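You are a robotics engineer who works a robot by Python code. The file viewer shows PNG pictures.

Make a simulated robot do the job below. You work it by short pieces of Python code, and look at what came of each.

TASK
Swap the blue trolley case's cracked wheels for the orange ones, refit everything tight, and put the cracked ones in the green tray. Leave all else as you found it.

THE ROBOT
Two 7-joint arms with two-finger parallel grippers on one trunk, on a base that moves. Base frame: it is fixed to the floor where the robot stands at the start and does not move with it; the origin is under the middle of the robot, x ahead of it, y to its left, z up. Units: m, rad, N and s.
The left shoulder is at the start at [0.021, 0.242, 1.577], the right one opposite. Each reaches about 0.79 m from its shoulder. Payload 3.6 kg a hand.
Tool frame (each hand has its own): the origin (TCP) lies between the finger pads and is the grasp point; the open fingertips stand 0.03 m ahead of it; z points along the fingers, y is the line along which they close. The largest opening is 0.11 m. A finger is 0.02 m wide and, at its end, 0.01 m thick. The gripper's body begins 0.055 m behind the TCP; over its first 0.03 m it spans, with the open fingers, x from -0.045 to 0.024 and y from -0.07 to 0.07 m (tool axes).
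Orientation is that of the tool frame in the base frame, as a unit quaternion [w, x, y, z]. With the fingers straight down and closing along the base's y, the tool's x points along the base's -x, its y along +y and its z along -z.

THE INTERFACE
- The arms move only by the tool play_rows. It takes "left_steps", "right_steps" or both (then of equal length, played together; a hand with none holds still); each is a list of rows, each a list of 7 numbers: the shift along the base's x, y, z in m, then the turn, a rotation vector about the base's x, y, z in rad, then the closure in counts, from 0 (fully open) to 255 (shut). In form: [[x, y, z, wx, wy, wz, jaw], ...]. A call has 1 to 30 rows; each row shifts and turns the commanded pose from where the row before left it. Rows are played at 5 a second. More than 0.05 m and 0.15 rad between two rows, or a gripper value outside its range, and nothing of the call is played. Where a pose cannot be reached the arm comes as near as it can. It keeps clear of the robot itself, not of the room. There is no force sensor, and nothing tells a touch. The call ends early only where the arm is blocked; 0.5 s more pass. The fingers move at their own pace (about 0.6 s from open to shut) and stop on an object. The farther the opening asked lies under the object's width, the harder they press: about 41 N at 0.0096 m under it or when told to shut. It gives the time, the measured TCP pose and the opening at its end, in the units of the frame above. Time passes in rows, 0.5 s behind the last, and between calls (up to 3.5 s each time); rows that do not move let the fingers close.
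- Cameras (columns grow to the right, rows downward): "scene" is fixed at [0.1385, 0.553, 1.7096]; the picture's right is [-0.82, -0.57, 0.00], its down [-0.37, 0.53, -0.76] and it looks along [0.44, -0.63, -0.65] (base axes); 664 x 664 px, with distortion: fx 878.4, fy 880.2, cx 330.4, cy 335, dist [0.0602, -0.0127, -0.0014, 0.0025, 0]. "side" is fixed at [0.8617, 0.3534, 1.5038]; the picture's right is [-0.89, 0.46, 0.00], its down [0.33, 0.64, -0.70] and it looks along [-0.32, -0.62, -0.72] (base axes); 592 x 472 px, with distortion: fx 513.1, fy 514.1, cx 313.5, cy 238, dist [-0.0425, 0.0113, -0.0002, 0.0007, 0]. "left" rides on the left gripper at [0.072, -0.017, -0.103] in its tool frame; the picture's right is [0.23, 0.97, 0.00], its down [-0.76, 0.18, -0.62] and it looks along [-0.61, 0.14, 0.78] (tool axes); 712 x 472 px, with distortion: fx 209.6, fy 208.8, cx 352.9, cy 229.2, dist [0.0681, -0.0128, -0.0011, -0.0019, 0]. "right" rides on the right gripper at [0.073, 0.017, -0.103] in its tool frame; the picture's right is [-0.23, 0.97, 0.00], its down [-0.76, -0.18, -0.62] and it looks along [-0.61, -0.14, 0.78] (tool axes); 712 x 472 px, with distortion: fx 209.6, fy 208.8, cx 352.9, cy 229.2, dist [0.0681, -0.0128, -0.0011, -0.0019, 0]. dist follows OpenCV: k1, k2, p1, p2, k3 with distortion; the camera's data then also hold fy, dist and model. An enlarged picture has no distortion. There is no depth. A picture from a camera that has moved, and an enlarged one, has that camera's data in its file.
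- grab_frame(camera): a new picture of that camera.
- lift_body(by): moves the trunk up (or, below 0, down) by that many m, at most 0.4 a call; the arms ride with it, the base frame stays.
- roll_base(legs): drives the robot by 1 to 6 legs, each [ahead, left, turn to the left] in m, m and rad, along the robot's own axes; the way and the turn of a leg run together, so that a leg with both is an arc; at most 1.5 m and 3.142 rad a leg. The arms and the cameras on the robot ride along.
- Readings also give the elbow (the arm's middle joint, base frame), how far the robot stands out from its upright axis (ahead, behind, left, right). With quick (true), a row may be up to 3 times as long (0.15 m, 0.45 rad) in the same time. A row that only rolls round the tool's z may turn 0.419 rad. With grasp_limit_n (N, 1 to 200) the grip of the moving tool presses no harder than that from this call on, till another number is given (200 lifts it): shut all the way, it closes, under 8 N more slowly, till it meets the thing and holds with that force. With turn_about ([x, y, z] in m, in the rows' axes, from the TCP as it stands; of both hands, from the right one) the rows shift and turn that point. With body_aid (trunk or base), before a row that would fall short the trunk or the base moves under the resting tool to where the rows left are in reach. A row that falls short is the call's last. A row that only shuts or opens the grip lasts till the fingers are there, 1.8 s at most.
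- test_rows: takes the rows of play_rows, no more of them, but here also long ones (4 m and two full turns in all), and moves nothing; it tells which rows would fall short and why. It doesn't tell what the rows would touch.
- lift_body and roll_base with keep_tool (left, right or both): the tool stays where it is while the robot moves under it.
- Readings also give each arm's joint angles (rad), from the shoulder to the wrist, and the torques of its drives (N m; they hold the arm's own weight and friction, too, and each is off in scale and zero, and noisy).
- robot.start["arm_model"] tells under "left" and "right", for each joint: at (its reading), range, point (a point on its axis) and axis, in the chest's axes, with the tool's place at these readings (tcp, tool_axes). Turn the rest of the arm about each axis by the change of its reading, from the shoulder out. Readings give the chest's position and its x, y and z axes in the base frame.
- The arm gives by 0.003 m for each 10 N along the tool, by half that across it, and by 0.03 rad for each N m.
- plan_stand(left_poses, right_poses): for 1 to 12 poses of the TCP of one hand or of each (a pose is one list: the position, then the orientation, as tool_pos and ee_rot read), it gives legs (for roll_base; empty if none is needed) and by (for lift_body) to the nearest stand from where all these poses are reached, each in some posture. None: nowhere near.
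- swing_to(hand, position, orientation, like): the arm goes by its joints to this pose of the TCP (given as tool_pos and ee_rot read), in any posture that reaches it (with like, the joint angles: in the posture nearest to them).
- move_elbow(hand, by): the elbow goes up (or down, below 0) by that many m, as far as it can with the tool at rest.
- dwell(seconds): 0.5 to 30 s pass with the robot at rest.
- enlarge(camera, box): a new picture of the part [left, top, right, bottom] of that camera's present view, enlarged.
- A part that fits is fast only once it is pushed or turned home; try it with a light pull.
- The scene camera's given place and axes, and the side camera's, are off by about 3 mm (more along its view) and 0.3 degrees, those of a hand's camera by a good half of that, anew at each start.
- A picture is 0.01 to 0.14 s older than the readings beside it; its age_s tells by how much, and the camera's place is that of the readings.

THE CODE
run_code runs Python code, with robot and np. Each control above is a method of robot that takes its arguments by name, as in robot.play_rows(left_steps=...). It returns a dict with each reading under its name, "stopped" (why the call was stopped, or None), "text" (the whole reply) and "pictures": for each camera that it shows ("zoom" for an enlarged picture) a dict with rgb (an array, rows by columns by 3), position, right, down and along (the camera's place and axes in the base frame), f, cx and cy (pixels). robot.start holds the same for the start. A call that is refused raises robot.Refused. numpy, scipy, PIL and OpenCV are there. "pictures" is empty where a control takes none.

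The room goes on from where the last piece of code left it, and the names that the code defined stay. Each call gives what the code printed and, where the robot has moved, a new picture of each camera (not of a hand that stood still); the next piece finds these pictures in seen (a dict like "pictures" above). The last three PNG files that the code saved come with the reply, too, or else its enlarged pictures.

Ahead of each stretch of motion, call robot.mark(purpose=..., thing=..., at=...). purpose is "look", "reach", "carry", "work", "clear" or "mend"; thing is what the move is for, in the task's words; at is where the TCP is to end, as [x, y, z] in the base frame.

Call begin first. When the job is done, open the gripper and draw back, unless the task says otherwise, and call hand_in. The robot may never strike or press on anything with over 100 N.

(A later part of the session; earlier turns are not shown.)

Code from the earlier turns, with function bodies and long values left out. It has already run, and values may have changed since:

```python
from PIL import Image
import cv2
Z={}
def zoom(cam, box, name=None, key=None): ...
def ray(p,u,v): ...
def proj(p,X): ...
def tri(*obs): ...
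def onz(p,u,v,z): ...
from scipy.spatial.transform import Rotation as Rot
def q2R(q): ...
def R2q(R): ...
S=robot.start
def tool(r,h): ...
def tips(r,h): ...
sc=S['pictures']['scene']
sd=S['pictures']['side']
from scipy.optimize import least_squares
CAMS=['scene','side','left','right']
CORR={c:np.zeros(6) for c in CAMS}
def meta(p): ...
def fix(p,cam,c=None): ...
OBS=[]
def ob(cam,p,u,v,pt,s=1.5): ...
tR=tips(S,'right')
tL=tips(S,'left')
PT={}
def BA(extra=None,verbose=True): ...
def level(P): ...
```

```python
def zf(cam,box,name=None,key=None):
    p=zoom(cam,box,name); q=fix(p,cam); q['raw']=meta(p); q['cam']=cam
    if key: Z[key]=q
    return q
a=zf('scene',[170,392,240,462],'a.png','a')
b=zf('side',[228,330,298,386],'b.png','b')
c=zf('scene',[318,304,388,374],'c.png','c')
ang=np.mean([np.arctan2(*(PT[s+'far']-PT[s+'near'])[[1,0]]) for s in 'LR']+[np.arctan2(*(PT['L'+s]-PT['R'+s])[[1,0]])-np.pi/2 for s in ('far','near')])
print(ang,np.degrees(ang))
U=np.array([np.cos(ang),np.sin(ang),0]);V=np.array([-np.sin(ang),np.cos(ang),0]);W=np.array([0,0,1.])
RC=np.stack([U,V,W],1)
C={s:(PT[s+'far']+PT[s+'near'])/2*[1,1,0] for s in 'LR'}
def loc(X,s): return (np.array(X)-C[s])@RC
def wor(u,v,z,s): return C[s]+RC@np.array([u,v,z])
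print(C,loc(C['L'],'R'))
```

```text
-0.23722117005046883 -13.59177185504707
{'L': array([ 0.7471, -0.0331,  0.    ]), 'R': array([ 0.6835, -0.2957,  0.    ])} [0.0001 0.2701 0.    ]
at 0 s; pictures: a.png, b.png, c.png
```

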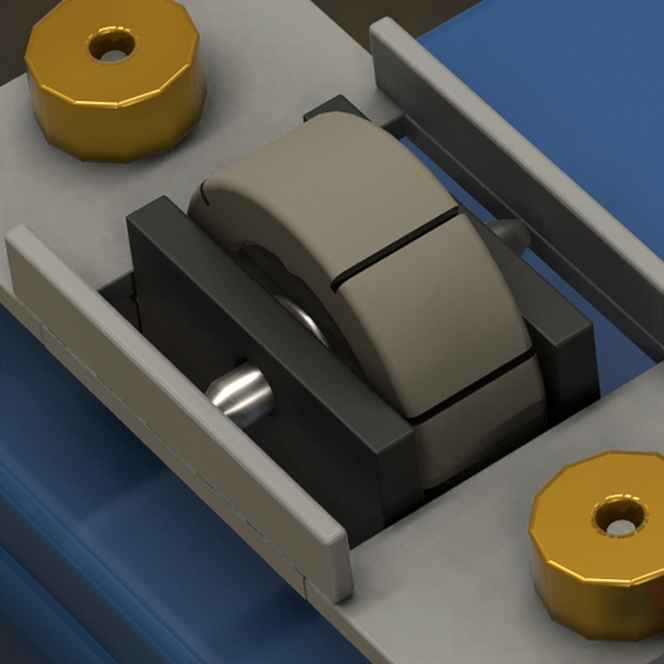

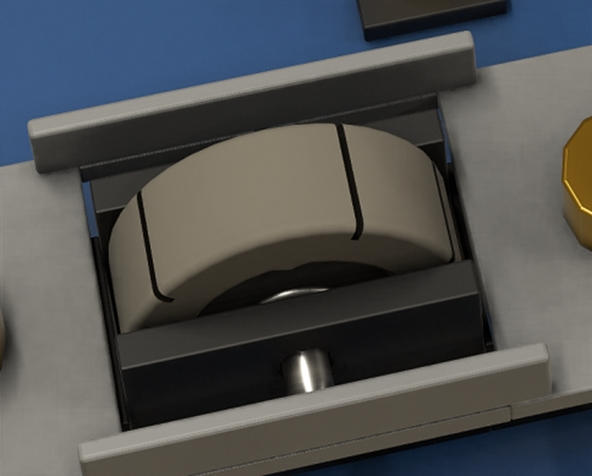

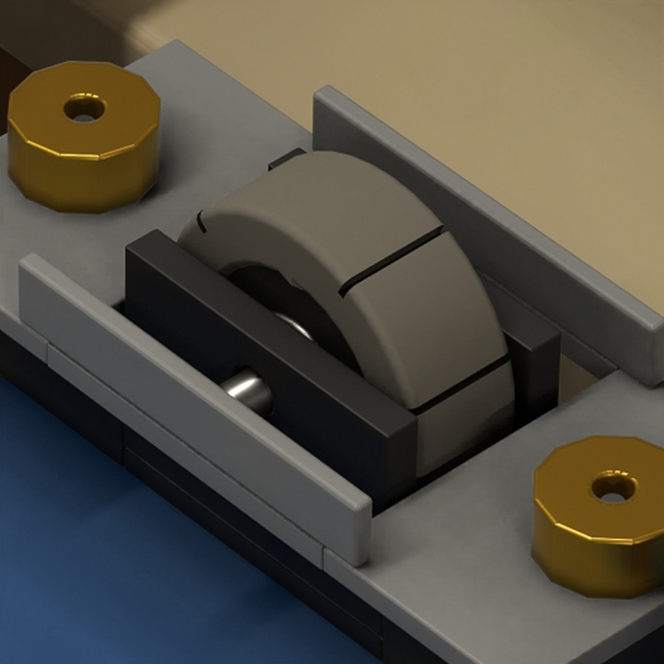

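```python
def T(s,*o):
    X,e=tri(*o);return (loc(X,s)*1000).round(1),e
def onv(p,u,v,vv,s):
    o,d=ray(p,u,v);t=(vv-loc(o,s)[1])/(d@V);return (loc(o+t*d,s)*1000).round(1)
def onu(p,u,v,uu,s):
    o,d=ray(p,u,v);t=(uu-loc(o,s)[0])/(d@U);return (loc(o+t*d,s)*1000).round(1)
def onzl(p,u,v,z,s): return (loc(onz(p,u,v,z),s)*1000).round(1)
print('cheek outer far top',T('L',(a,127,216),(b,122,368)))
print('cheek outer near top',T('L',(a,378,454),(b,478,292)))
print('cheek inner near top',T('L',(a,413,432),(b,471,261)))
print('cheek inner far top',T('L',(a,162,196),(b,118,335)))
print('cheek2 outer near top',T('L',(a,592,323),(b,437,111)))
print('cheek2 inner far top',T('L',(a,304,116),(b,96,211)))
print('lip far top',T('L',(a,15,231),(b,82,449)),'lip near top',T('L',(a,338,536),(b,546,350)))
print('lip2 far top',T('L',(a,380,22),(b,29,126)))
print('crack',T('L',(a,338,283),(b,358,232)),T('L',(a,459,211),(b,340,125)))
print('pin at cheek',onv(a,255,385,.019,'L'),onv(b,305,366,.019,'L'),onv(b,283,368,.019,'L'),onv(b,328,362,.019,'L'),onv(c,254,388,.019,'R'))
print('pin tip far',onu(a,527,232,0,'L'))
print('stud top',T('L',(Z_:=fix(Z['scL'],'scene'),473,402),(fix(Z['sdL'],'side'),468,169)))
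scL=fix(Z['scL'],'scene');sdL=fix(Z['sdL'],'side');scR=fix(Z['scR'],'scene');sdR=fix(Z['sdR'],'side');scT=fix(Z['scT'],'scene');sdT=fix(Z['sdT'],'side')
print('nut edges',[onzl(sdL,*p,.8455,'L') for p in[(430,168),(507,163),(48,250),(127,245)]])
print('nut hole',[onzl(a,*p,.8455,'L') for p in[(594,516),(645,516)]])
print('fork base corner',onv(scL,462,598,.019,'L'),onv(scL,583,523,-.019,'L'),onv(scR,470,548,.019,'R'))
print('plate thick',onv(scL,398,551,.034,'L'),onv(scL,398,541,.034,'L'))
e=[onz(scT,*p,.8007) for p in[(385,168),(522,168),(71,143),(206,143)]];print('wheel dia',np.linalg.norm(e[0]-e[1]),np.linalg.norm(e[2]-e[3]))
e=[onz(scT,*p,.8007) for p in[(444,167),(463,167)]];print('hole',np.linalg.norm(e[0]-e[1]))
for z in(.778,.780,.782): print(z,np.linalg.norm((onz(scT,453,245,z)-PT['w2'])[:2]))
sc=fix(S['pictures']['scene'],'scene');sd=fix(S['pictures']['side'],'side');blk=fix(Z['blk'],'scene')
print('R table',[onz(sd,*a_,0.78) for a_ in[(276,93),(320,214),(65,122),(157,240)]], onz(sc,663,272,.78))
print('L table corner',tri((sc,245,570),(sd,388,402)))
print('tray',tri((scT,245,603),(sdT,527,312)),tri((scT,60,478),(sdT,346,340)),tri((scT,397,301),(sdT,340,156)),tri((scT,586,408),(sdT,499,138)))
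print('feet',T('L',(sc,272,461),(sd,343,327)),T('R',(sc,408,371),(sd,305,215)))
print('caps',T('L',(sc,274,423),(sd,277,319)),T('R',(sc,330,387),(sd,265,271)))
print('case corners',T('L',(sc,257,530),(sd,365,378)),T('L',(sc,158,430),(sd,214,409)))
print('sheet',T('R',(sc,263,79),(sd,4,91)),T('R',(sc,327,261),(sd,149,207)),T('L',(sc,101,375),(sd,153,421)))
print('block',tri((blk,555,259),(sdT,270,337)),tri((blk,454,147),(sdT,290,292)),tri((blk,555,259),(sdT,290,292)))
```

```text
cheek outer far top (array([ 30.7,  18.8, 846.1]), [0.04, 0.04])
cheek outer near top (array([-30.6,  18.7, 845.7]), [0.04, 0.04])
cheek inner near top (array([-30.6,  12.7, 845.9]), [0.06, 0.06])
cheek inner far top (array([ 30.4,  12.8, 846.4]), [0.15, 0.15])
cheek2 outer near top (array([-30.7, -18.3, 846.1]), [0.15, 0.15])
cheek2 inner far top (array([ 30.7, -12.3, 845.9]), [0.19, 0.19])
lip far top (array([ 39.3,  32.1, 845.7]), [0.26, 0.26]) lip near top (array([-39.6,  32.1, 845.7]), [0.17, 0.17])
lip2 far top (array([ 39.8, -32.4, 845.4]), [0.27, 0.27])
crack (array([-12. ,  10.8, 859.9]), [0.08, 0.08]) (array([-12.8,  -9.8, 861. ]), [0.04, 0.04])
pin at cheek [  0.5  19.  834.9] [  0.3  19.  834.3] [  4.   19.  835.2] [ -3.7  19.  833.9] [ -0.1  19.  836.1]
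pin tip far [ -0.  -28.5 834.1]
stud top (array([-61.9,   0. , 842.8]), [0.15, 0.15])
nut edges [array([-49.6,  -1.8, 845.5]), array([-74.4,   2.3, 845.5]), array([ 74.4,  -1.4, 845.5]), array([ 49.9,   2.8, 845.5])]
nut hole [array([-59.8,   3.1, 845.5]), array([-64.5,  -2.2, 845.5])]
fork base corner [-77.8  19.  800.2] [-75.8 -19.  796.5] [-78.1  19.  800.3]
plate thick [-76.   34.  827.5] [-76.5  34.  831.5]
wheel dia 0.059954920763034214 0.05958819765282103
hole 0.008317963145929917
0.778 0.02763463657974459
0.78 0.030756249001759137
0.782 0.033883064892813564
R table [array([ 0.377 , -0.8044,  0.78  ]), array([ 0.4949, -0.3258,  0.78  ]), array([ 0.9128, -0.9279,  0.78  ]), array([ 0.814 , -0.4072,  0.78  ])] [ 0.374  -0.8105  0.78  ]
L table corner (array([0.5933, 0.0831, 0.7701]), [1.09, 1.09])
tray (array([ 0.6758, -0.4675,  0.8121]), [0.3, 0.3]) (array([ 0.7793, -0.5016,  0.8052]), [0.13, 0.13]) (array([ 0.7318, -0.687 ,  0.8056]), [0.66, 0.66]) (array([ 0.6302, -0.6564,  0.8084]), [0.89, 0.89])
feet (array([-126.4,  -11.2,  863.6]), [0.63, 0.63]) (array([-125.6,   13.3,  867.2]), [0.68, 0.68])
caps (array([-38. , -83.3, 813.9]), [0.93, 0.93]) (array([-36.7,  81.1, 814.6]), [0.24, 0.24])
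case corners (array([-150.7,   37.4,  788.3]), [0.26, 0.26]) (array([ 80.9,  34.6, 788.4]), [0.96, 0.96])
sheet (array([ 299.3,  -78.7, 1125.3]), [0.82, 0.82]) (array([149. , -77.4, 865.7]), [0.93, 0.93]) (array([153.7,  70.6, 865.3]), [0.64, 0.64])
block (array([ 0.8167, -0.5903,  0.7674]), [10.95, 10.95]) (array([ 0.802 , -0.5124,  0.8547]), [9.45, 9.45]) (array([ 0.7977, -0.5647,  0.8026]), [0.28, 0.28])
at 0 s; pictures: none, as the robot has not moved
```

```python
rc=fix(S['pictures']['right'],'right');lc=fix(S['pictures']['left'],'left')
print('wall',[onzl(sd,*p,0,'R') for p in[(165,298),(358,262),(500,234)]])
print('robot base',[onz(sd,*p,z) for p,z in[((437,385),0.0),((437,355),.08),((445,335),.15),((475,315),.15),((520,455),.15),((585,455),.15),((443,365),.15),((470,410),.15)]])
print('robot base (left cam)',[onz(lc,*p,z) for p,z in[((400,33),.05),((428,20),.05),((380,28),.15),((320,10),.15),((307,3),.05)]])
print('legs (right cam)',[onzl(rc,*p,0,'R') for p in[(247,112),(336,110),(351,110),(424,113),(438,113),(608,112)]])
print('wall (right cam)',[onzl(rc,*p,0,'R') for p in[(212,10),(238,100)]])
print('stool top', [T('R',(sc,443,572),(rc,345,125))])
print('table',[ (loc(onz(rc,*p,.78),'R')*1000).round() for p in[(66,163),(332,169)]],[ (loc(onz(rc,*p,.77),'R')*1000).round() for p in[(538,169),(700,169)]])
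zoom('side',[400,230,592,472],'a.png')
zoom('scene',[0,400,264,664],'b.png')
def Rdown(yaw):
    # fingers down; tool x along horizontal direction yaw
    x=np.array([np.cos(yaw),np.sin(yaw),0]);z=np.array([0,0,-1.]);return np.stack([x,np.cross(z,x),z],1)
def lean(R,dirv,th):
    # hand leans toward horizontal dirv by th
    return Rot.from_rotvec(np.cross(W,dirv)*th).as_matrix()@R
def pose(p,R): return [float(x) for x in p]+R2q(R)
def tcp_for(tip,R): return np.array(tip)-R[:,2]*0.03
for w in('w1','w2'):
  for dy in(np.pi,2.4):
    D=np.array([np.cos(ang+dy),np.sin(ang+dy),0]);R=lean(Rdown(ang+dy+np.pi),D,np.pi/4)
    r=robot.plan_stand(right_poses=[pose(tcp_for(PT[w]-[0,0,.012],R),R)]);print(w,dy,r['text'] if isinstance(r,dict) and 'text' in r else r)
```

```text
wall [array([ 276.5, -576.7,   -0. ]), array([-465.6, -577.2,    0. ]), array([-1082.3,  -584.3,     0. ])]
robot base [array([ 0.1395, -0.1781, -0.    ]), array([ 0.1147, -0.2346,  0.08  ]), array([ 0.0861, -0.252 ,  0.15  ]), array([-0.0467, -0.2683,  0.15  ]), array([0.1395, 0.1413, 0.15  ]), array([-0.0131,  0.2229,  0.15  ]), array([ 0.1562, -0.1698,  0.15  ]), array([ 0.1759, -0.02  ,  0.15  ])]
robot base (left cam) [array([0.1758, 0.1655, 0.05  ]), array([0.1233, 0.2514, 0.05  ]), array([0.1888, 0.0818, 0.15  ]), array([ 0.1956, -0.1175,  0.15  ]), array([ 0.1822, -0.1758,  0.05  ])]
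legs (right cam) [array([-138.7, -544.9,    0. ]), array([-158.2, -111.6,    0. ]), array([-159.1,  -38.2,    0. ]), array([-146.9,  321.3,    0. ]), array([-146.3,  389.6,    0. ]), array([-135. , 1187.4,    0. ])]
wall (right cam) [array([-470. , -563.5,    0. ]), array([-186.5, -570.2,    0. ])]
stool top [(array([-179.8,  -56.9,  379.4]), [1.69, 1.69])]
table [array([-186., -559.,  780.]), array([-188.,  -71.,  780.])] [array([-183.,  339.,  770.]), array([-180.,  641.,  770.])]
w1 3.141592653589793 legs: [[0.225, -0.225, 0.0]]
by: -0.5
w1 2.4 legs: [[0.225, -0.15, 0.0]]
by: -0.6
w2 3.141592653589793 legs: [[0.15, -0.15, 0.0]]
by: -0.6
w2 2.4 legs: [[0.15, -0.15, 0.0]]
by: -0.6
at 0 s; pictures: scene, side, a.png, b.png
```

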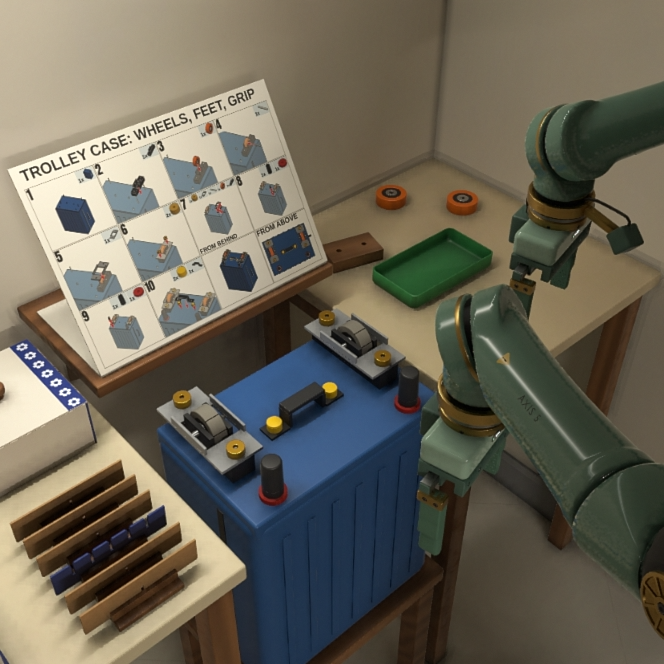

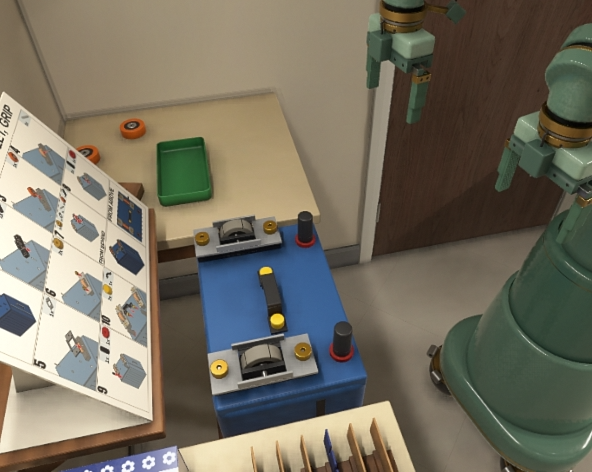

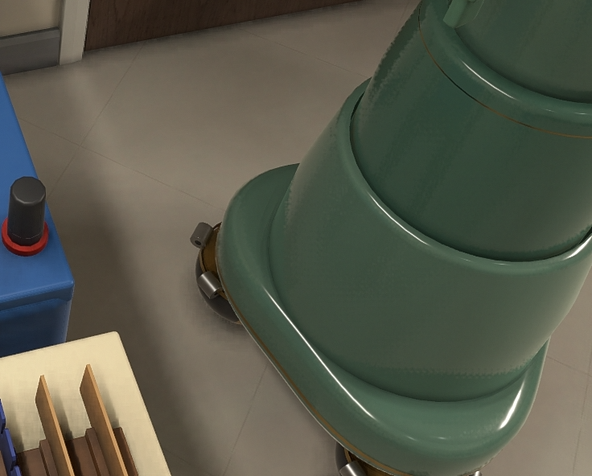

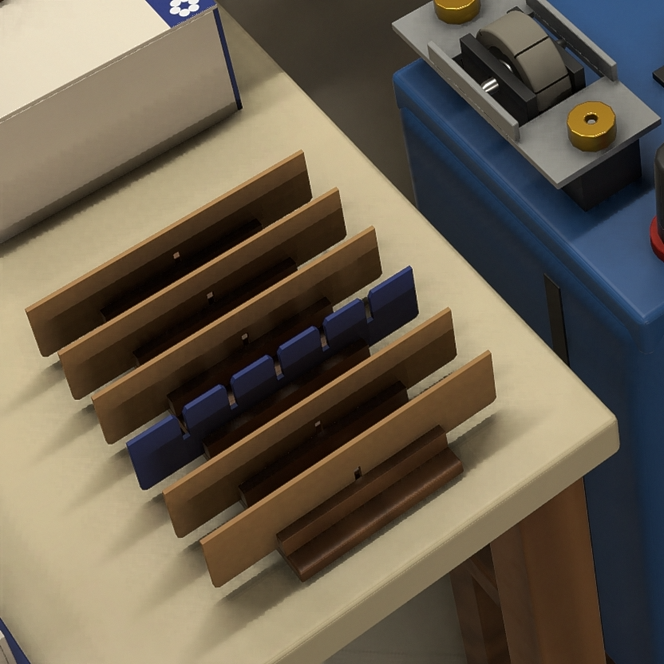

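```python
AM=S['arm_model']
def rod(a,t):
    K=np.array([[0,-a[2],a[1]],[a[2],0,-a[0]],[-a[1],a[0],0]]);return np.eye(3)+np.sin(t)*K+(1-np.cos(t))*K@K
AMn={h:dict(at=np.array(AM[h]['at']),pt=np.array(AM[h]['point']),ax=np.array(AM[h]['axis'])/np.linalg.norm(AM[h]['axis'],axis=1)[:,None],tcp=np.array(AM[h]['tcp']),R=np.array(AM[h]['tool_axes']).T,rng=np.array(AM[h]['range'])) for h in('left','right')}
def FK(h,q):
    m=AMn[h];R=np.eye(3);t=np.zeros(3);P=[];A=[]
    for i in range(7):
        P.append(R@m['pt'][i]+t);A.append(R@m['ax'][i])
        Ri=rod(m['ax'][i],q[i]-m['at'][i]);t=R@(m['pt'][i]-Ri@m['pt'][i])+t;R=R@Ri
    return R@m['tcp']+t,R@m['R'],np.array(P),np.array(A)
def IK(h,p,R,chest,q0,elz=None,w=0.01):
    cp,cR=chest;pl=cR.T@(p-cp);Rl=cR.T@R;m=AMn[h]
    def f(q):
        a_,b_,P,_=FK(h,q);r=list(a_-pl)+list(0.2*Rot.from_matrix(b_@Rl.T).as_rotvec())+list(1e-4*(q-q0))
        if elz is not None: r.append(w*(P[3][2]+cp[2]-elz))
        return r
    s=least_squares(f,np.clip(q0,m['rng'][:,0]+.051,m['rng'][:,1]-.051),bounds=(m['rng'][:,0]+.05,m['rng'][:,1]-.05))
    return s.x,np.linalg.norm(s.fun[:6]),cR@FK(h,s.x)[2][3]+cp
def Rz(t): return rod([0,0,1.],t)
def chest_at(u,v,dh,z): 
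    p=wor(u,v,z,'R');return p,Rz(ang+dh)
def dirv(t): return np.array([np.cos(ang+t),np.sin(ang+t),0])
def Rd(t): return Rdown(ang+t)
d45=np.pi/4
poses={'right':{},'left':{}}
for w in('w1','w2'):
    R=lean(Rd(-.2),-dirv(-.2),d45);poses['right'][w]=(tcp_for(PT[w]-[0,0,.012],R),R)
for s_ in'LR':
    R=lean(Rd(0),-U,np.radians(30));poses['right']['old'+s_]=(tcp_for(wor(0,0,.852,s_),R),R)
    R=lean(Rd(-np.pi/2),-V,d45);poses['right']['new'+s_]=(tcp_for(wor(0,0,.84,s_),R),R)
    R=Rd(np.pi/2);poses['left']['pin'+s_]=(tcp_for(wor(0,.03,.826,s_),R),R)
for h,s_ in(('left','L'),('right','R')):
    for u in(-.062,.062): poses[h]['nut%+.2f'%u]=(wor(u,0,.864,s_),Rd(np.pi))
best=[]
for v0 in np.arange(-.05,.16,.025):
  for dh in(0,.1,.2,.3,.4):
    for z in(1.05,1.1,1.15,1.2,1.25):
      u0=-.185-.025-max(.2,.19*np.cos(dh)+.17*np.sin(dh))
      cp,cR=chest_at(u0,v0,dh,z);d={}
      for h in poses:
        sh=cp+cR@AMn[h]['pt'][1]
        for n,(p,R) in poses[h].items(): d[n+h[0]]=np.linalg.norm(p-R[:,2]*.19-sh)
      k=max(d,key=d.get);best.append((round(d[k],3),k,round(u0,3),round(v0,3),dh,z))
best.sort()
for b_ in best[:15]:print(b_)
print([b_ for b_ in best if b_[5]==1.15][:4]);print([b_ for b_ in best if b_[5]==1.2][:4])
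m=AMn['right'];print(np.linalg.norm(m['pt'][3]-m['pt'][1]),np.linalg.norm(m['pt'][5]-m['pt'][3]))
for q4 in(.035,.2,.4,.6,.8):
    q=m['at'].copy();q[3]=q4;P=FK('right',q)[2];print(q4,np.linalg.norm(P[5]-P[1]))
```

```text
(np.float64(0.545), 'w1r', np.float64(-0.43), np.float64(0.025), 0.2, 1.05)
(np.float64(0.552), 'w1r', np.float64(-0.43), np.float64(0.05), 0.2, 1.05)
(np.float64(0.552), 'w1r', np.float64(-0.416), np.float64(0.025), 0.1, 1.05)
(np.float64(0.556), 'w1r', np.float64(-0.43), np.float64(0.025), 0.2, 1.1)
(np.float64(0.557), 'nut+0.06l', np.float64(-0.442), np.float64(0.025), 0.3, 1.05)
(np.float64(0.557), 'pinRl', np.float64(-0.442), np.float64(0.05), 0.3, 1.05)
(np.float64(0.558), 'nut+0.06l', np.float64(-0.442), np.float64(0.0), 0.3, 1.05)
(np.float64(0.559), 'nut+0.06l', np.float64(-0.442), np.float64(0.025), 0.3, 1.1)
(np.float64(0.559), 'w1r', np.float64(-0.416), np.float64(0.05), 0.1, 1.05)
(np.float64(0.56), 'nut+0.06l', np.float64(-0.442), np.float64(0.0), 0.3, 1.1)
(np.float64(0.56), 'pinRl', np.float64(-0.442), np.float64(0.05), 0.3, 1.1)
(np.float64(0.56), 'w1r', np.float64(-0.43), np.float64(0.075), 0.2, 1.05)
(np.float64(0.563), 'oldLr', np.float64(-0.43), np.float64(0.0), 0.2, 1.05)
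(np.float64(0.563), 'w1r', np.float64(-0.43), np.float64(0.05), 0.2, 1.1)
(np.float64(0.564), 'w1r', np.float64(-0.416), np.float64(0.025), 0.1, 1.1)
[(np.float64(0.565), 'nut+0.06l', np.float64(-0.442), np.float64(0.025), 0.3, 1.15), (np.float64(0.566), 'nut+0.06l', np.float64(-0.442), np.float64(0.0), 0.3, 1.15), (np.float64(0.572), 'w1r', np.float64(-0.442), np.float64(0.05), 0.3, 1.15), (np.float64(0.573), 'oldLr', np.float64(-0.43), np.float64(0.0), 0.2, 1.15)]
[(np.float64(0.579), 'w1r', np.float64(-0.442), np.float64(0.0), 0.3, 1.2), (np.float64(0.585), 'w1r', np.float64(-0.442), np.float64(0.025), 0.3, 1.2), (np.float64(0.587), 'w1r', np.float64(-0.43), np.float64(0.0), 0.2, 1.2), (np.float64(0.592), 'w1r', np.float64(-0.442), np.float64(0.05), 0.3, 1.2)]
0.31332242179582365 0.2894622082414214
0.035 0.6008721806522712
0.2 0.6027823404242457
0.4 0.5996099368854976
0.6 0.5904560416255028
0.8 0.5754125745736792
at 0 s; pictures: none, as the robot has not moved
```

```python
a=zf('left',[280,0,460,60],'a.png','a')
b=zf('side',[415,310,535,420],'b.png','b')
c=zf('right',[290,90,470,200],'c.png','c')
```

```text
at 0 s; pictures: a.png, b.png, c.png
```

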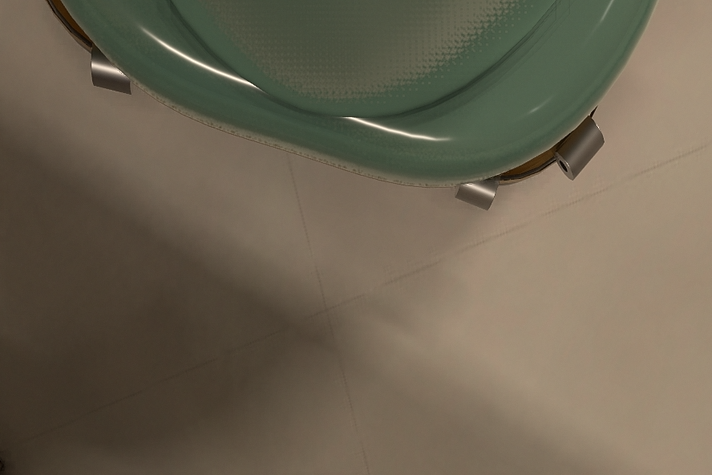

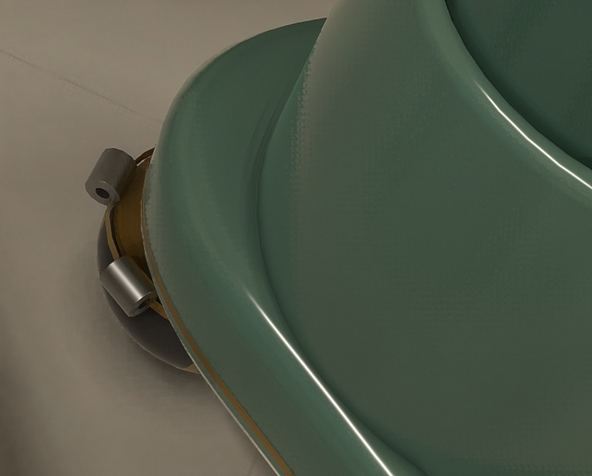

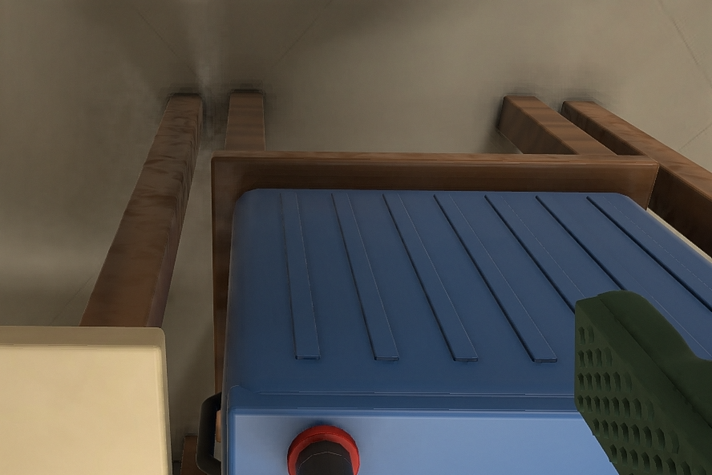

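```python
print(tri((a,111,70),(b,127,285)))
for z in(.1,.13):print([onz(a,*p,z) for p in[(131,94),(91,86),(490,209),(573,178),(604,143)]],[onz(b,*p,z) for p in[(86,186),(102,280),(130,315)]])
print([onz(c,*p,0) for p in[(168,96),(203,96),(231,94),(265,94),(503,97),(535,97)]])
print([onz(c,*p,.38) for p in[(212,152),(657,158)]])
```

```text
(array([ 0.1808, -0.1631,  0.1149]), [1.95, 1.95])
[array([ 0.1909, -0.1492,  0.1   ]), array([ 0.1938, -0.183 ,  0.1   ]), array([0.1903, 0.1771, 0.1   ]), array([0.1537, 0.2415, 0.1   ]), array([0.1263, 0.2582, 0.1   ])] [array([ 0.1507, -0.2457,  0.1   ]), array([ 0.1862, -0.1781,  0.1   ]), array([ 0.185, -0.147,  0.1  ])]
[array([ 0.1933, -0.1447,  0.13  ]), array([ 0.1962, -0.1774,  0.13  ]), array([0.1928, 0.1723, 0.13  ]), array([0.1572, 0.2348, 0.13  ]), array([0.1306, 0.251 , 0.13  ])] [array([ 0.1659, -0.2329,  0.13  ]), array([ 0.2006, -0.1668,  0.13  ]), array([ 0.1995, -0.1363,  0.13  ])]
[array([ 0.4971, -0.3861,  0.    ]), array([ 0.507 , -0.3437,  0.    ]), array([ 0.5128, -0.3092,  0.    ]), array([ 0.5224, -0.268 ,  0.    ]), array([0.5928, 0.0201, 0.    ]), array([0.6018, 0.0589, 0.    ])]
[array([ 0.4934, -0.3143,  0.38  ]), array([0.5869, 0.0665, 0.38  ])]
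at 0 s; pictures: none, as the robot has not moved
```

```python
def show(r):
    print(r.get('stopped'),'t',r['time_s'])
    for h in('left','right'):
        p,R=tool(r,h);print(h,'R-loc',(loc(p,'R')*1000).round(1),'open',r[h+'_opening'],'q',r[h+'_joint angles'],'tq',r[h+'_joint torques'],'elb',(loc(r[h+'_elbow'],'R')*1000).round())
robot.mark(purpose='reach',thing="the trolley case's wheel nuts",at=[0.615,-0.139,1.043])
r=robot.roll_base(legs=[[0.268,-0.166,0.0]]);print(r['text'])
```

```text
time_s: 4.4
left_tool_pos: [0.6154, -0.1388, 1.0433]
left_ee_rot: [0.001, -0.002, 1.0, 0.001]
left_opening: 0.1102
left_joint angles: [0.283, -0.042, -0.735, 1.258, 0.724, -1.808, 1.276]
left_joint torques: [8.52, -5.31, 0.75, 5.1, -0.02, -0.04, -0.22]
left_elbow: [0.3976, 0.0443, 1.2831]
right_tool_pos: [0.6703, -0.4201, 1.0793]
right_ee_rot: [0.0, -0.002, 1.0, 0.0]
right_opening: 0.1099
right_joint angles: [0.621, 0.677, -1.136, 1.456, 1.328, -1.518, 1.161]
right_joint torques: [11.83, 3.74, 4.85, 3.59, 0.04, 0.0, -0.18]
right_elbow: [0.4514, -0.5831, 1.3727]
trunk travel left (down, up): [-0.69, 0.074]
robot x, y, heading: [0.2699, -0.1657, 0.006]
stands out: [0.456, 0.301, 0.304, 0.494]
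chest position: [0.269, -0.1681, 1.5767]
chest axes: [[1.0, 0.0048, -0.0016], [-0.0048, 1.0, 0.0006], [0.0016, -0.0006, 1.0]]
at 4 s; pictures: scene, right, left, side
```

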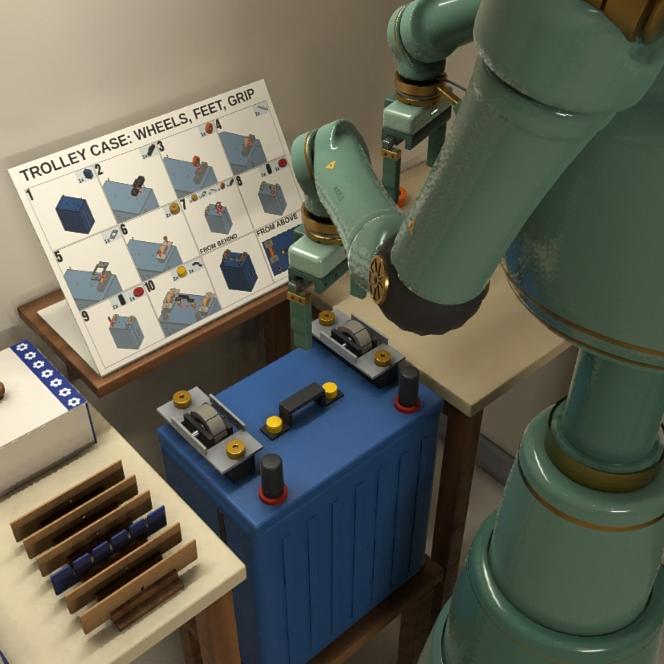

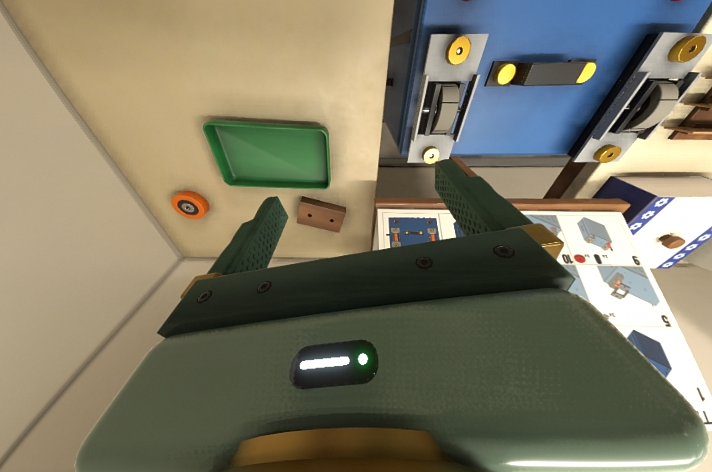

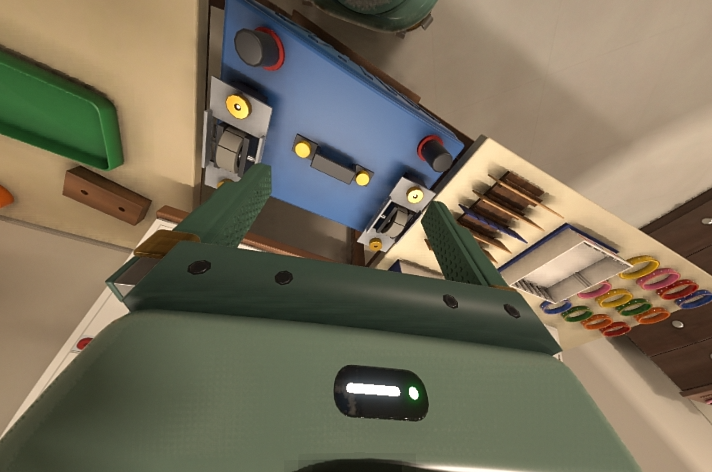

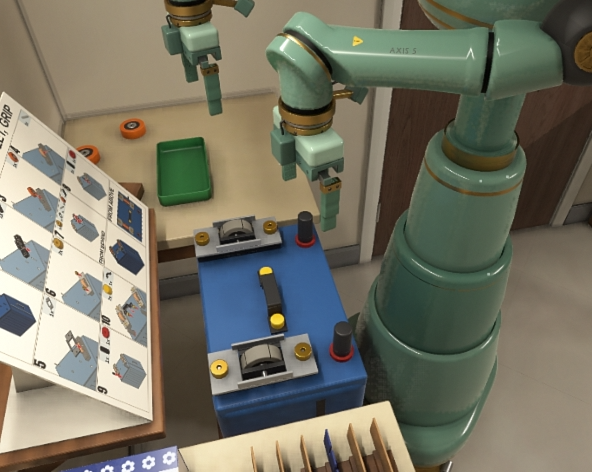

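```python
r0=r
def zat(cam,X,half,name=None,key=None,pic=None):
    # enlarge around world point X; half = half width in px of the plain picture
    p=fix(pic if pic is not None else robot.grab_frame(camera=cam)['pictures'][cam],cam)
    H,Wd=p['rgb'].shape[:2];u,v=proj(p,X)[0];hv=half*H/Wd
    u=np.clip(u,half,Wd-half);v=np.clip(v,hv,H-hv)
    return zf(cam,[int(round(u-half)),int(round(v-hv)),int(round(u+half)),int(round(v+hv))],name,key)
def overlay(p,pts,name,col=(255,0,255),lines=None):
    im=np.ascontiguousarray(p['rgb']).copy()
    for X in pts:
        u,v=proj(p,X)[0];cv2.drawMarker(im,(int(round(u)),int(round(v))),col,cv2.MARKER_CROSS,9,1)
    for L in (lines or []):
        uv=proj(p,np.array(L));cv2.polylines(im,[np.round(uv*8).astype(np.int32)],False,(0,255,255),1,cv2.LINE_AA,3)
    Image.fromarray(im).save(name)
a=zf('right',[340,20,570,172],None,'a');b=zf('right',[530,20,712,172],None,'b');c=zf('left',[190,60,490,260],None,'c')
for p,n in((a,'a.png'),(b,'b.png'),(c,'c.png')):
    overlay(p,list(PT.values()),n);print({k:proj(p,X)[0].round(1).tolist() for k,X in PT.items() if (0<proj(p,X)[0]).all() and (proj(p,X)[0]<[712,475]).all()})
```

```text
{'Rc1': [338.9, 434.8], 'Rc2': [211.3, 433.0], 'Rc3': [281.5, 43.7], 'Rc4': [455.5, 47.2], 'Rfar': [290.7, 414.4], 'Rnear': [368.8, 94.2]}
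{'Lc1': [372.9, 436.8], 'Lc2': [244.4, 435.3], 'Lc3': [502.3, 43.0], 'Lc4': [676.0, 46.7], 'Lfar': [354.0, 416.5], 'Lnear': [591.8, 95.0]}
{'Lc1': [462.5, 455.5], 'Lc2': [392.1, 428.8], 'Lc3': [503.1, 271.0], 'Lc4': [584.0, 313.0], 'Lfar': [439.1, 441.7], 'Lnear': [534.8, 320.0], 'Rc1': [136.8, 331.0], 'Rc2': [32.5, 291.0], 'Rc3': [57.5, 41.5], 'Rc4': [192.2, 111.2], 'Rfar': [80.8, 303.5], 'Rnear': [111.5, 110.7]}
at 4 s; pictures: a.png, b.png, c.png
```

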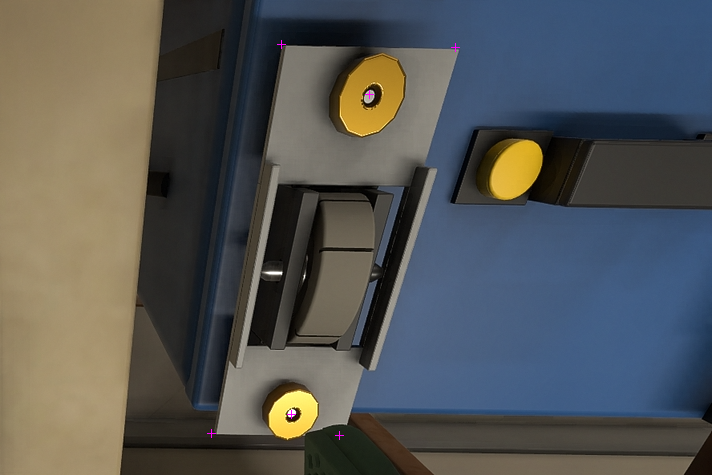

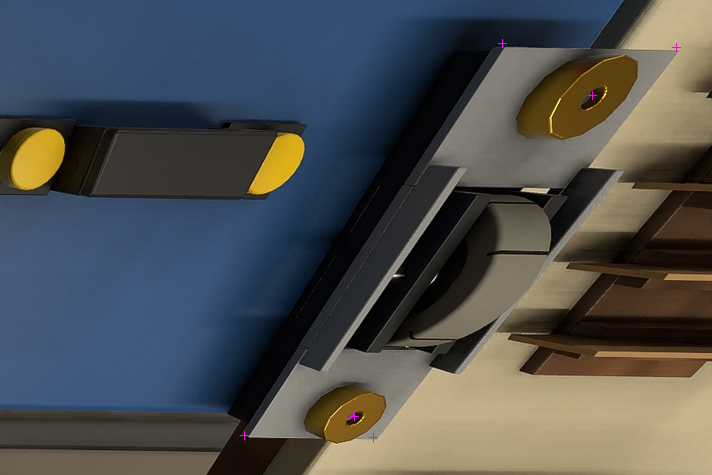

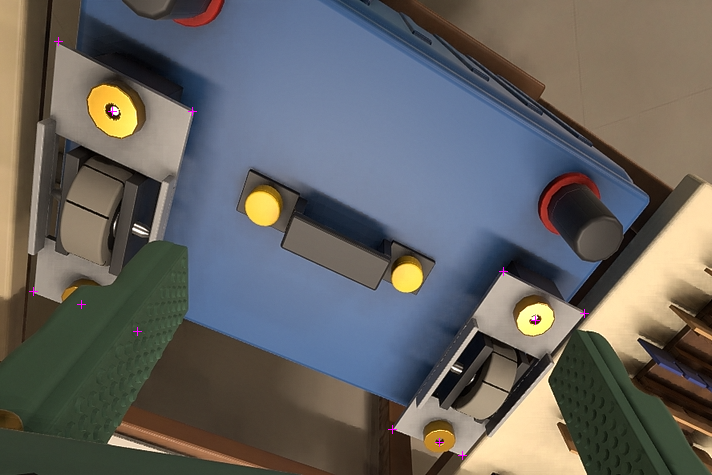

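```python
for n,uv in dict(Rc2=(215,433),Rc3=(283,45),Rc4=(459,49),Rfar=(292,414),Rnear=(371,95)).items(): ob('right',a['raw'],*uv,n,2)
for n,uv in dict(Lc1=(376,438),Lc2=(248,437),Lc3=(503,47),Lc4=(678,50),Lfar=(355,418),Lnear=(594,97)).items(): ob('right',b['raw'],*uv,n,2.5)
for n,uv in dict(Lc2=(394,429),Lc3=(504,270),Lc4=(585,312),Lfar=(440,441),Lnear=(536,319),Rc3=(59,42),Rc4=(194,111),Rnear=(113,111)).items(): ob('left',c['raw'],*uv,n,1.5)
s=BA(level)
def recase():
    global ang,U,V,RC,C
    ang=np.mean([np.arctan2(*(PT[s+'far']-PT[s+'near'])[[1,0]]) for s in 'LR']+[np.arctan2(*(PT['L'+s]-PT['R'+s])[[1,0]])-np.pi/2 for s in ('far','near')])
    U=np.array([np.cos(ang),np.sin(ang),0]);V=np.array([-np.sin(ang),np.cos(ang),0]);RC=np.stack([U,V,W],1)
    C={s:(PT[s+'far']+PT[s+'near'])/2*[1,1,0] for s in 'LR'};print(ang,C)
recase()
ch=(np.array([.269,-.168,1.11]),Rz(.005))
for h in poses:
    q0=np.array(r0[h+'_joint angles'])
    p,R=tool(r0,h);q,e,el=IK(h,p,R,ch,q0,1.2);print(h,'keep',q.round(2),round(e,4),(loc(el,'R')*1000).round())
    for n,(p,R) in poses[h].items():
        for elz in(1.0,1.15):
            qq=q.copy()
            if n[0] in'wo': qq[6]-=np.pi
            q1,e,el=IK(h,p,R,ch,qq,elz);print(h,n,elz,q1.round(2),round(e,4),(loc(el,'R')*1000).round())
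```

```text
rms 0.4175608589600049 max 1.4999204707826992 63
scene [-0.7339  1.2175 -0.7435 -7.4996  1.6449 -1.3988]
side [-0.4552  0.3829  1.5677 -1.7532  0.9491 -1.863 ]
left [-0.0751 -0.3965  2.2762 -0.5542 -1.0252  0.8595]
right [-0.5902  1.2689  0.7655 -1.7777  0.806  -2.1986]
Lc1 [ 0.8296 -0.0177  0.8322]
Lc2 [ 0.8138 -0.0835  0.8323]
Lc3 [ 0.6642 -0.047   0.8319]
Lc4 [0.6801 0.0188 0.8321]
Lfar [ 0.807  -0.047   0.8455]
Lnear [ 0.6865 -0.0181  0.8455]
Rc1 [ 0.7661 -0.2807  0.8322]
Rc2 [ 0.7501 -0.3462  0.8322]
Rc3 [ 0.601  -0.3097  0.8321]
Rc4 [ 0.6169 -0.2437  0.8324]
Rfar [ 0.7435 -0.3095  0.8455]
Rnear [ 0.6232 -0.2805  0.8455]
w1 [ 0.8895 -0.7363  0.8007]
w2 [ 0.7658 -0.7981  0.8007]
-0.2363378393810265 {'L': array([ 0.7468, -0.0326,  0.    ]), 'R': array([ 0.6834, -0.295 ,  0.    ])}
right keep [ 2.    0.9  -1.62  1.83  2.7  -2.23  1.76] 0.0 [-110. -376. 1200.]
right w1 1.0 [ 0.94  0.93 -1.02  1.    1.   -0.84 -2.24] 0.0 [-129. -390. 1002.]
right w1 1.15 [ 1.66  0.84 -2.52  1.    1.27 -0.34 -1.8 ] 0.0 [ -87. -364. 1107.]
right w2 1.0 [ 0.22  1.22 -0.35  1.41  1.02 -0.83 -2.28] 0.0 [-236. -472. 1002.]
right w2 1.15 [ 1.84  1.31 -2.52  1.41  0.84 -0.41 -1.7 ] 0.0 [-187. -467. 1114.]
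right oldL 1.0 [ 1.15 -0.33 -1.27  1.13  1.25 -2.18 -0.89] 0.0 [-129.  -16. 1001.]
right oldL 1.15 [ 1.67 -0.35 -1.95  1.13  1.78 -1.59 -0.85] 0.0 [-113.   -7. 1129.]
right newL 1.0 [ 1.19  0.2  -1.41  1.43  1.58 -0.95  0.07] 0.0 [ -65. -168. 1000.]
right newL 1.15 [ 1.74  0.07 -2.21  1.43  2.29 -0.26 -0.36] 0.0 [ -54. -127. 1146.]
right oldR 1.0 [ 1.14  0.58 -1.36  2.19  1.58 -2.32 -0.61] 0.0 [ -74. -285. 1000.]
right oldR 1.15 [ 1.75  0.52 -2.01  2.19  1.51 -1.68 -0.59] 0.0 [ -51. -263. 1150.]
right newR 1.0 [ 0.89  1.   -1.11  1.99  1.87 -1.04 -0.28] 0.0 [-145. -407. 1000.]
right newR 1.15 [ 1.84  0.91 -2.32  1.99  2.3  -0.39 -0.79] 0.0 [-101. -381. 1147.]
right nut-0.06 1.0 [ 1.13  0.57 -1.26  2.05  2.07 -2.24  2.43] 0.0 [ -74. -285. 1001.]
right nut-0.06 1.15 [ 1.75  0.55 -1.97  2.05  1.99 -1.46  2.13] 0.0 [ -53. -274. 1150.]
right nut+0.06 1.0 [ 1.14  0.47 -1.12  1.56  1.99 -2.25  2.01] 0.0 [ -67. -254. 1001.]
right nut+0.06 1.15 [ 1.75  0.47 -2.02  1.56  2.16 -1.44  1.67] 0.0 [ -49. -250. 1149.]
left keep [ 1.86  0.32 -1.49  1.84  2.56 -2.04  2.23] 0.0 [-205.  404. 1200.]
left pinL 1.0 [ 1.13  0.49 -1.11  1.51  1.95 -2.21 -0.14] 0.0 [-243.  450. 1000.]
left pinL 1.15 [ 1.75  0.48 -2.06  1.51  2.17 -1.4  -0.47] 0.0 [-223.  452. 1149.]
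left pinR 1.0 [ 1.17 -0.18 -1.21  1.18  1.82 -2.23  0.21] 0.0 [-178.  253. 1001.]
left pinR 1.15 [ 1.74 -0.22 -2.06  1.18  2.35 -1.38 -0.15] 0.0 [-161.  247. 1148.]
left nut-0.06 1.0 [ 1.12  0.58 -1.17  1.82  2.04 -2.25  1.69] 0.0 [-262.  471. 1000.]
left nut-0.06 1.15 [ 1.76  0.58 -1.99  1.82  2.07 -1.45  1.38] 0.0 [-241.  475. 1149.]
left nut+0.06 1.0 [ 1.16  0.22 -0.97  1.14  1.81 -2.28  1.31] 0.0 [-200.  379. 1001.]
left nut+0.06 1.15 [ 1.74  0.23 -2.12  1.14  2.37 -1.42  0.94] 0.0 [-185.  386. 1149.]
at 4 s; pictures: none, as the robot has not moved
```

```python
robot.mark(purpose='reach',thing="the trolley case's wheel nuts",at=[0.615,-0.139,0.978])
r=robot.lift_body(by=-0.066);show(r)
r=robot.lift_body(by=-0.4,keep_tool='both');print(r['text'])
```

```text
None t 5.8
left R-loc [-102.1  136.   977.4] open 0.1102 q [0.283, -0.042, -0.733, 1.264, 0.723, -1.813, 1.278] tq [9.03, -6.1, 0.55, 4.88, -0.11, 0.03, -0.26] elb [-362.  259. 1218.]
right R-loc [  16.3 -125.  1015.7] open 0.1099 q [0.562, 0.656, -1.035, 1.464, 1.3, -1.576, 1.148] tq [11.09, 3.64, 4.66, 3.86, -0.04, -0.04, -0.13] elb [-163. -333. 1295.]
time_s: 7.4
left_tool_pos: [0.6158, -0.1388, 0.9773]
left_ee_rot: [0.001, -0.002, 1.0, 0.001]
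left_opening: 0.1102
left_joint angles: [0.239, -0.073, -0.646, 1.496, 0.817, -2.133, 1.393]
left_joint torques: [8.72, -5.38, 0.08, 5.14, -0.11, 0.04, -0.28]
left_elbow: [0.3863, 0.0357, 1.1495]
left hand out of reach, approached as far as the arm can: row 1
right_tool_pos: [0.6704, -0.4199, 1.0155]
right_ee_rot: [0.0, -0.002, 1.0, 0.0]
right_opening: 0.1099
right_joint angles: [0.623, 0.744, -1.021, 1.658, 1.438, -1.747, 1.299]
right_joint torques: [11.49, 3.79, 4.92, 4.02, 0.07, 0.01, -0.17]
right_elbow: [0.4493, -0.6017, 1.2585]
trunk travel left (down, up): [-0.564, 0.199]
robot x, y, heading: [0.2698, -0.1656, 0.006]
stands out: [0.453, 0.3, 0.302, 0.512]
chest position: [0.2736, -0.1666, 1.4511]
chest axes: [[0.9999, 0.0049, -0.0125], [-0.0049, 1.0, 0.0001], [0.0125, -0.0001, 0.9999]]
at 7 s; pictures: scene, right, left, side
```

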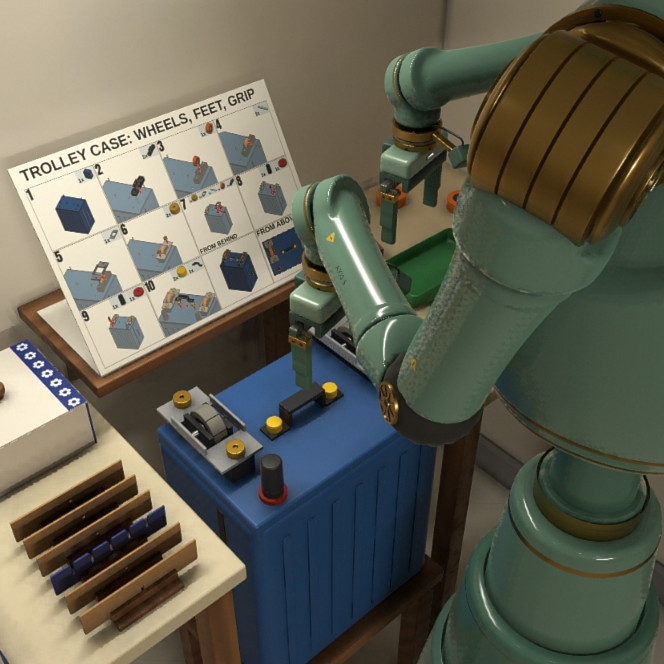

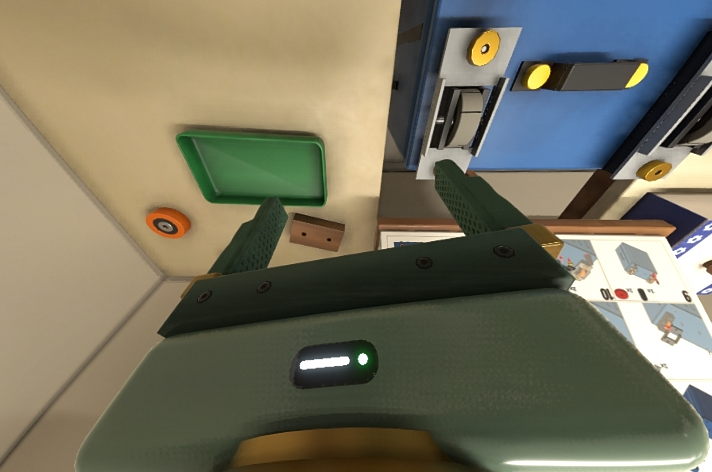

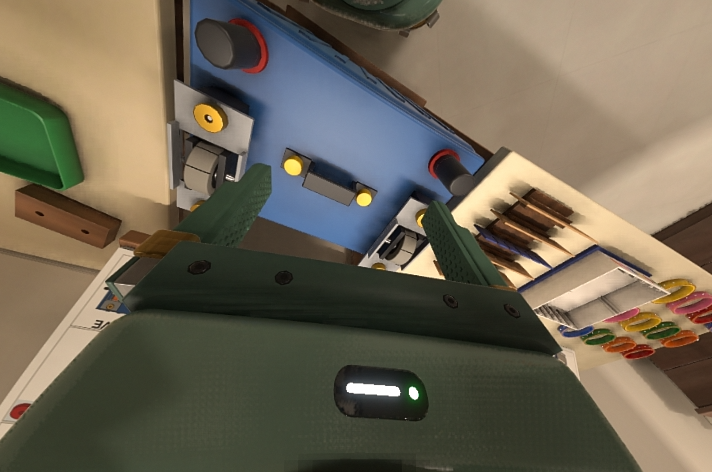

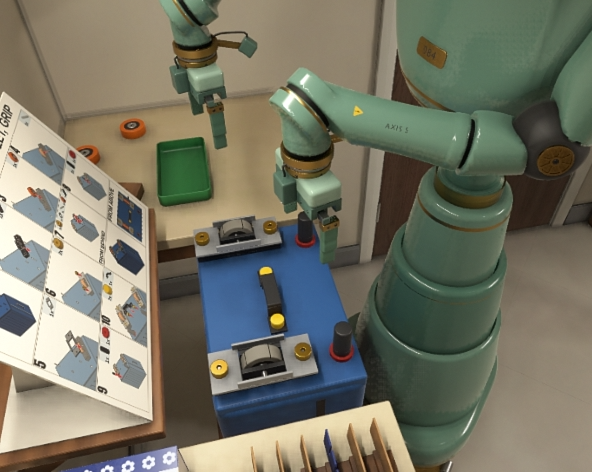

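```python
r1=r
def rect(p,O,e1,e2,w,h,res=0.0001):
    # picture laid onto the plane through O; e1 to the right, e2 up
    xs=(np.arange(int(w/res))+.5)*res-w/2;ys=h/2-(np.arange(int(h/res))+.5)*res
    X=O+xs[None,:,None]*e1+ys[:,None,None]*e2
    uv=proj(p,X.reshape(-1,3)).reshape(len(ys),len(xs),2).astype(np.float32)
    return cv2.remap(np.ascontiguousarray(p['rgb']),uv[...,0],uv[...,1],cv2.INTER_CUBIC)
def nutfit(p,X,rad=None,dbg=False):
    # fits a 12-gon to the nut's top face: returns centre, corner radius, corner angle (case axes, deg mod 30)
    res=0.0001;im=rect(p,X,U,V,.04,.04,res).astype(np.float32)
    g=cv2.GaussianBlur(im,(0,0),1.5);gx=cv2.Sobel(g,cv2.CV_32F,1,0);gy=cv2.Sobel(g,cv2.CV_32F,0,1)
    from scipy.ndimage import map_coordinates as mc
    t=np.linspace(.1,.9,9)
    def score(cx,cy,r_,ph):
        k=np.arange(12);a0=ph+k*np.pi/6;a1=a0+np.pi/6;am=a0+np.pi/12
        px=cx+r_*(np.cos(a0)[:,None]*(1-t)+np.cos(a1)[:,None]*t);py=cy+r_*(np.sin(a0)[:,None]*(1-t)+np.sin(a1)[:,None]*t)
        col=px/res+199.5;row=199.5-py/res;s=0
        for ch_ in range(3):
            s=s+(mc(gx[...,ch_],[row,col],order=1)*np.cos(am)[:,None]-mc(gy[...,ch_],[row,col],order=1)*np.sin(am)[:,None])**2
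        return (s**.25).mean()
    from scipy.optimize import minimize
    out=[]
    for ph in np.radians([0,7.5,15,22.5]):
      for c0 in[(0,0),(.7,0),(-.7,0),(0,.7),(0,-.7)]:
        s=minimize(lambda x:-score(x[0]*1e-3,x[1]*1e-3,(rad or x[2])*1e-3,x[3]/10),[*c0,12.7,ph*10],method='Nelder-Mead',options=dict(xatol=.01,fatol=1e-4,initial_simplex=np.array([*c0,12.7,ph*10])+np.vstack([np.zeros(4),np.eye(4)*.3])));out.append((s.fun,s.x))
    f,x=min(out,key=lambda t:t[0]);im=im.clip(0,255).astype(np.uint8);r_=rad or x[2]
    a_=x[3]/10+np.arange(12)*np.pi/6
    for aa in a_: cv2.circle(im,(int(round((x[0]+r_*np.cos(aa))*10+199.5)),int(round(199.5-(x[1]+r_*np.sin(aa))*10))),2,(255,0,255),-1)
    return X+(x[0]*U+x[1]*V)*1e-3,round(r_,2),round(np.degrees(x[3]/10)%30,1),im
G=robot.grab_frame(camera='side')['pictures']['side']
ims=[];NUT0={}
for n in('Lnear','Lfar','Rnear','Rfar'):
    p=zat('side',PT[n],40,pic=G);X,r_,ph,im=nutfit(p,PT[n]);print(n,((X-PT[n])*1000).round(2),r_,ph);ims.append(im);NUT0[n]=ph
Image.fromarray(np.vstack([np.hstack(ims[:2]),np.hstack(ims[2:])])).save('a.png')
scL=fix(Z['scL'],'scene');sdL=fix(Z['sdL'],'side');scR=fix(Z['scR'],'scene');sdR=fix(Z['sdR'],'side')
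print('fork base corner',onv(scL,462,598,.019,'L'),onu(scL,462,598,-.077,'L'),onu(scL,583,523,-.077,'L'),onv(scR,470,548,.019,'R'),onv(sdR,66,363,.019,'R'),onv(sdR,472,292,.019,'R'))
print('grip base',T('R',(scR,270,578),(sdR,432,389)),T('R',(scR,110,507),(sdR,374,421)))
```

```text
Lnear [0.24 0.24 0.  ] 12.64 0.2
Lfar [0.4 0.2 0. ] 12.15 0.0
Rnear [0.04 0.47 0.  ] 12.8 29.7
Rfar [0.55 0.37 0.  ] 12.71 0.1
fork base corner [-77.7  19.  800.2] [-77.   18.5 799.1] [-77.  -18.1 798.2] [-78.1  19.  800.3] [ 77.3  19.  798.4] [-76.3  19.  798.1]
grip base (array([-52. ,  67.5, 802.1]), [0.47, 0.47]) (array([-26.7, 101.7, 831.1]), [0.07, 0.07])
at 7 s; pictures: a.png
```

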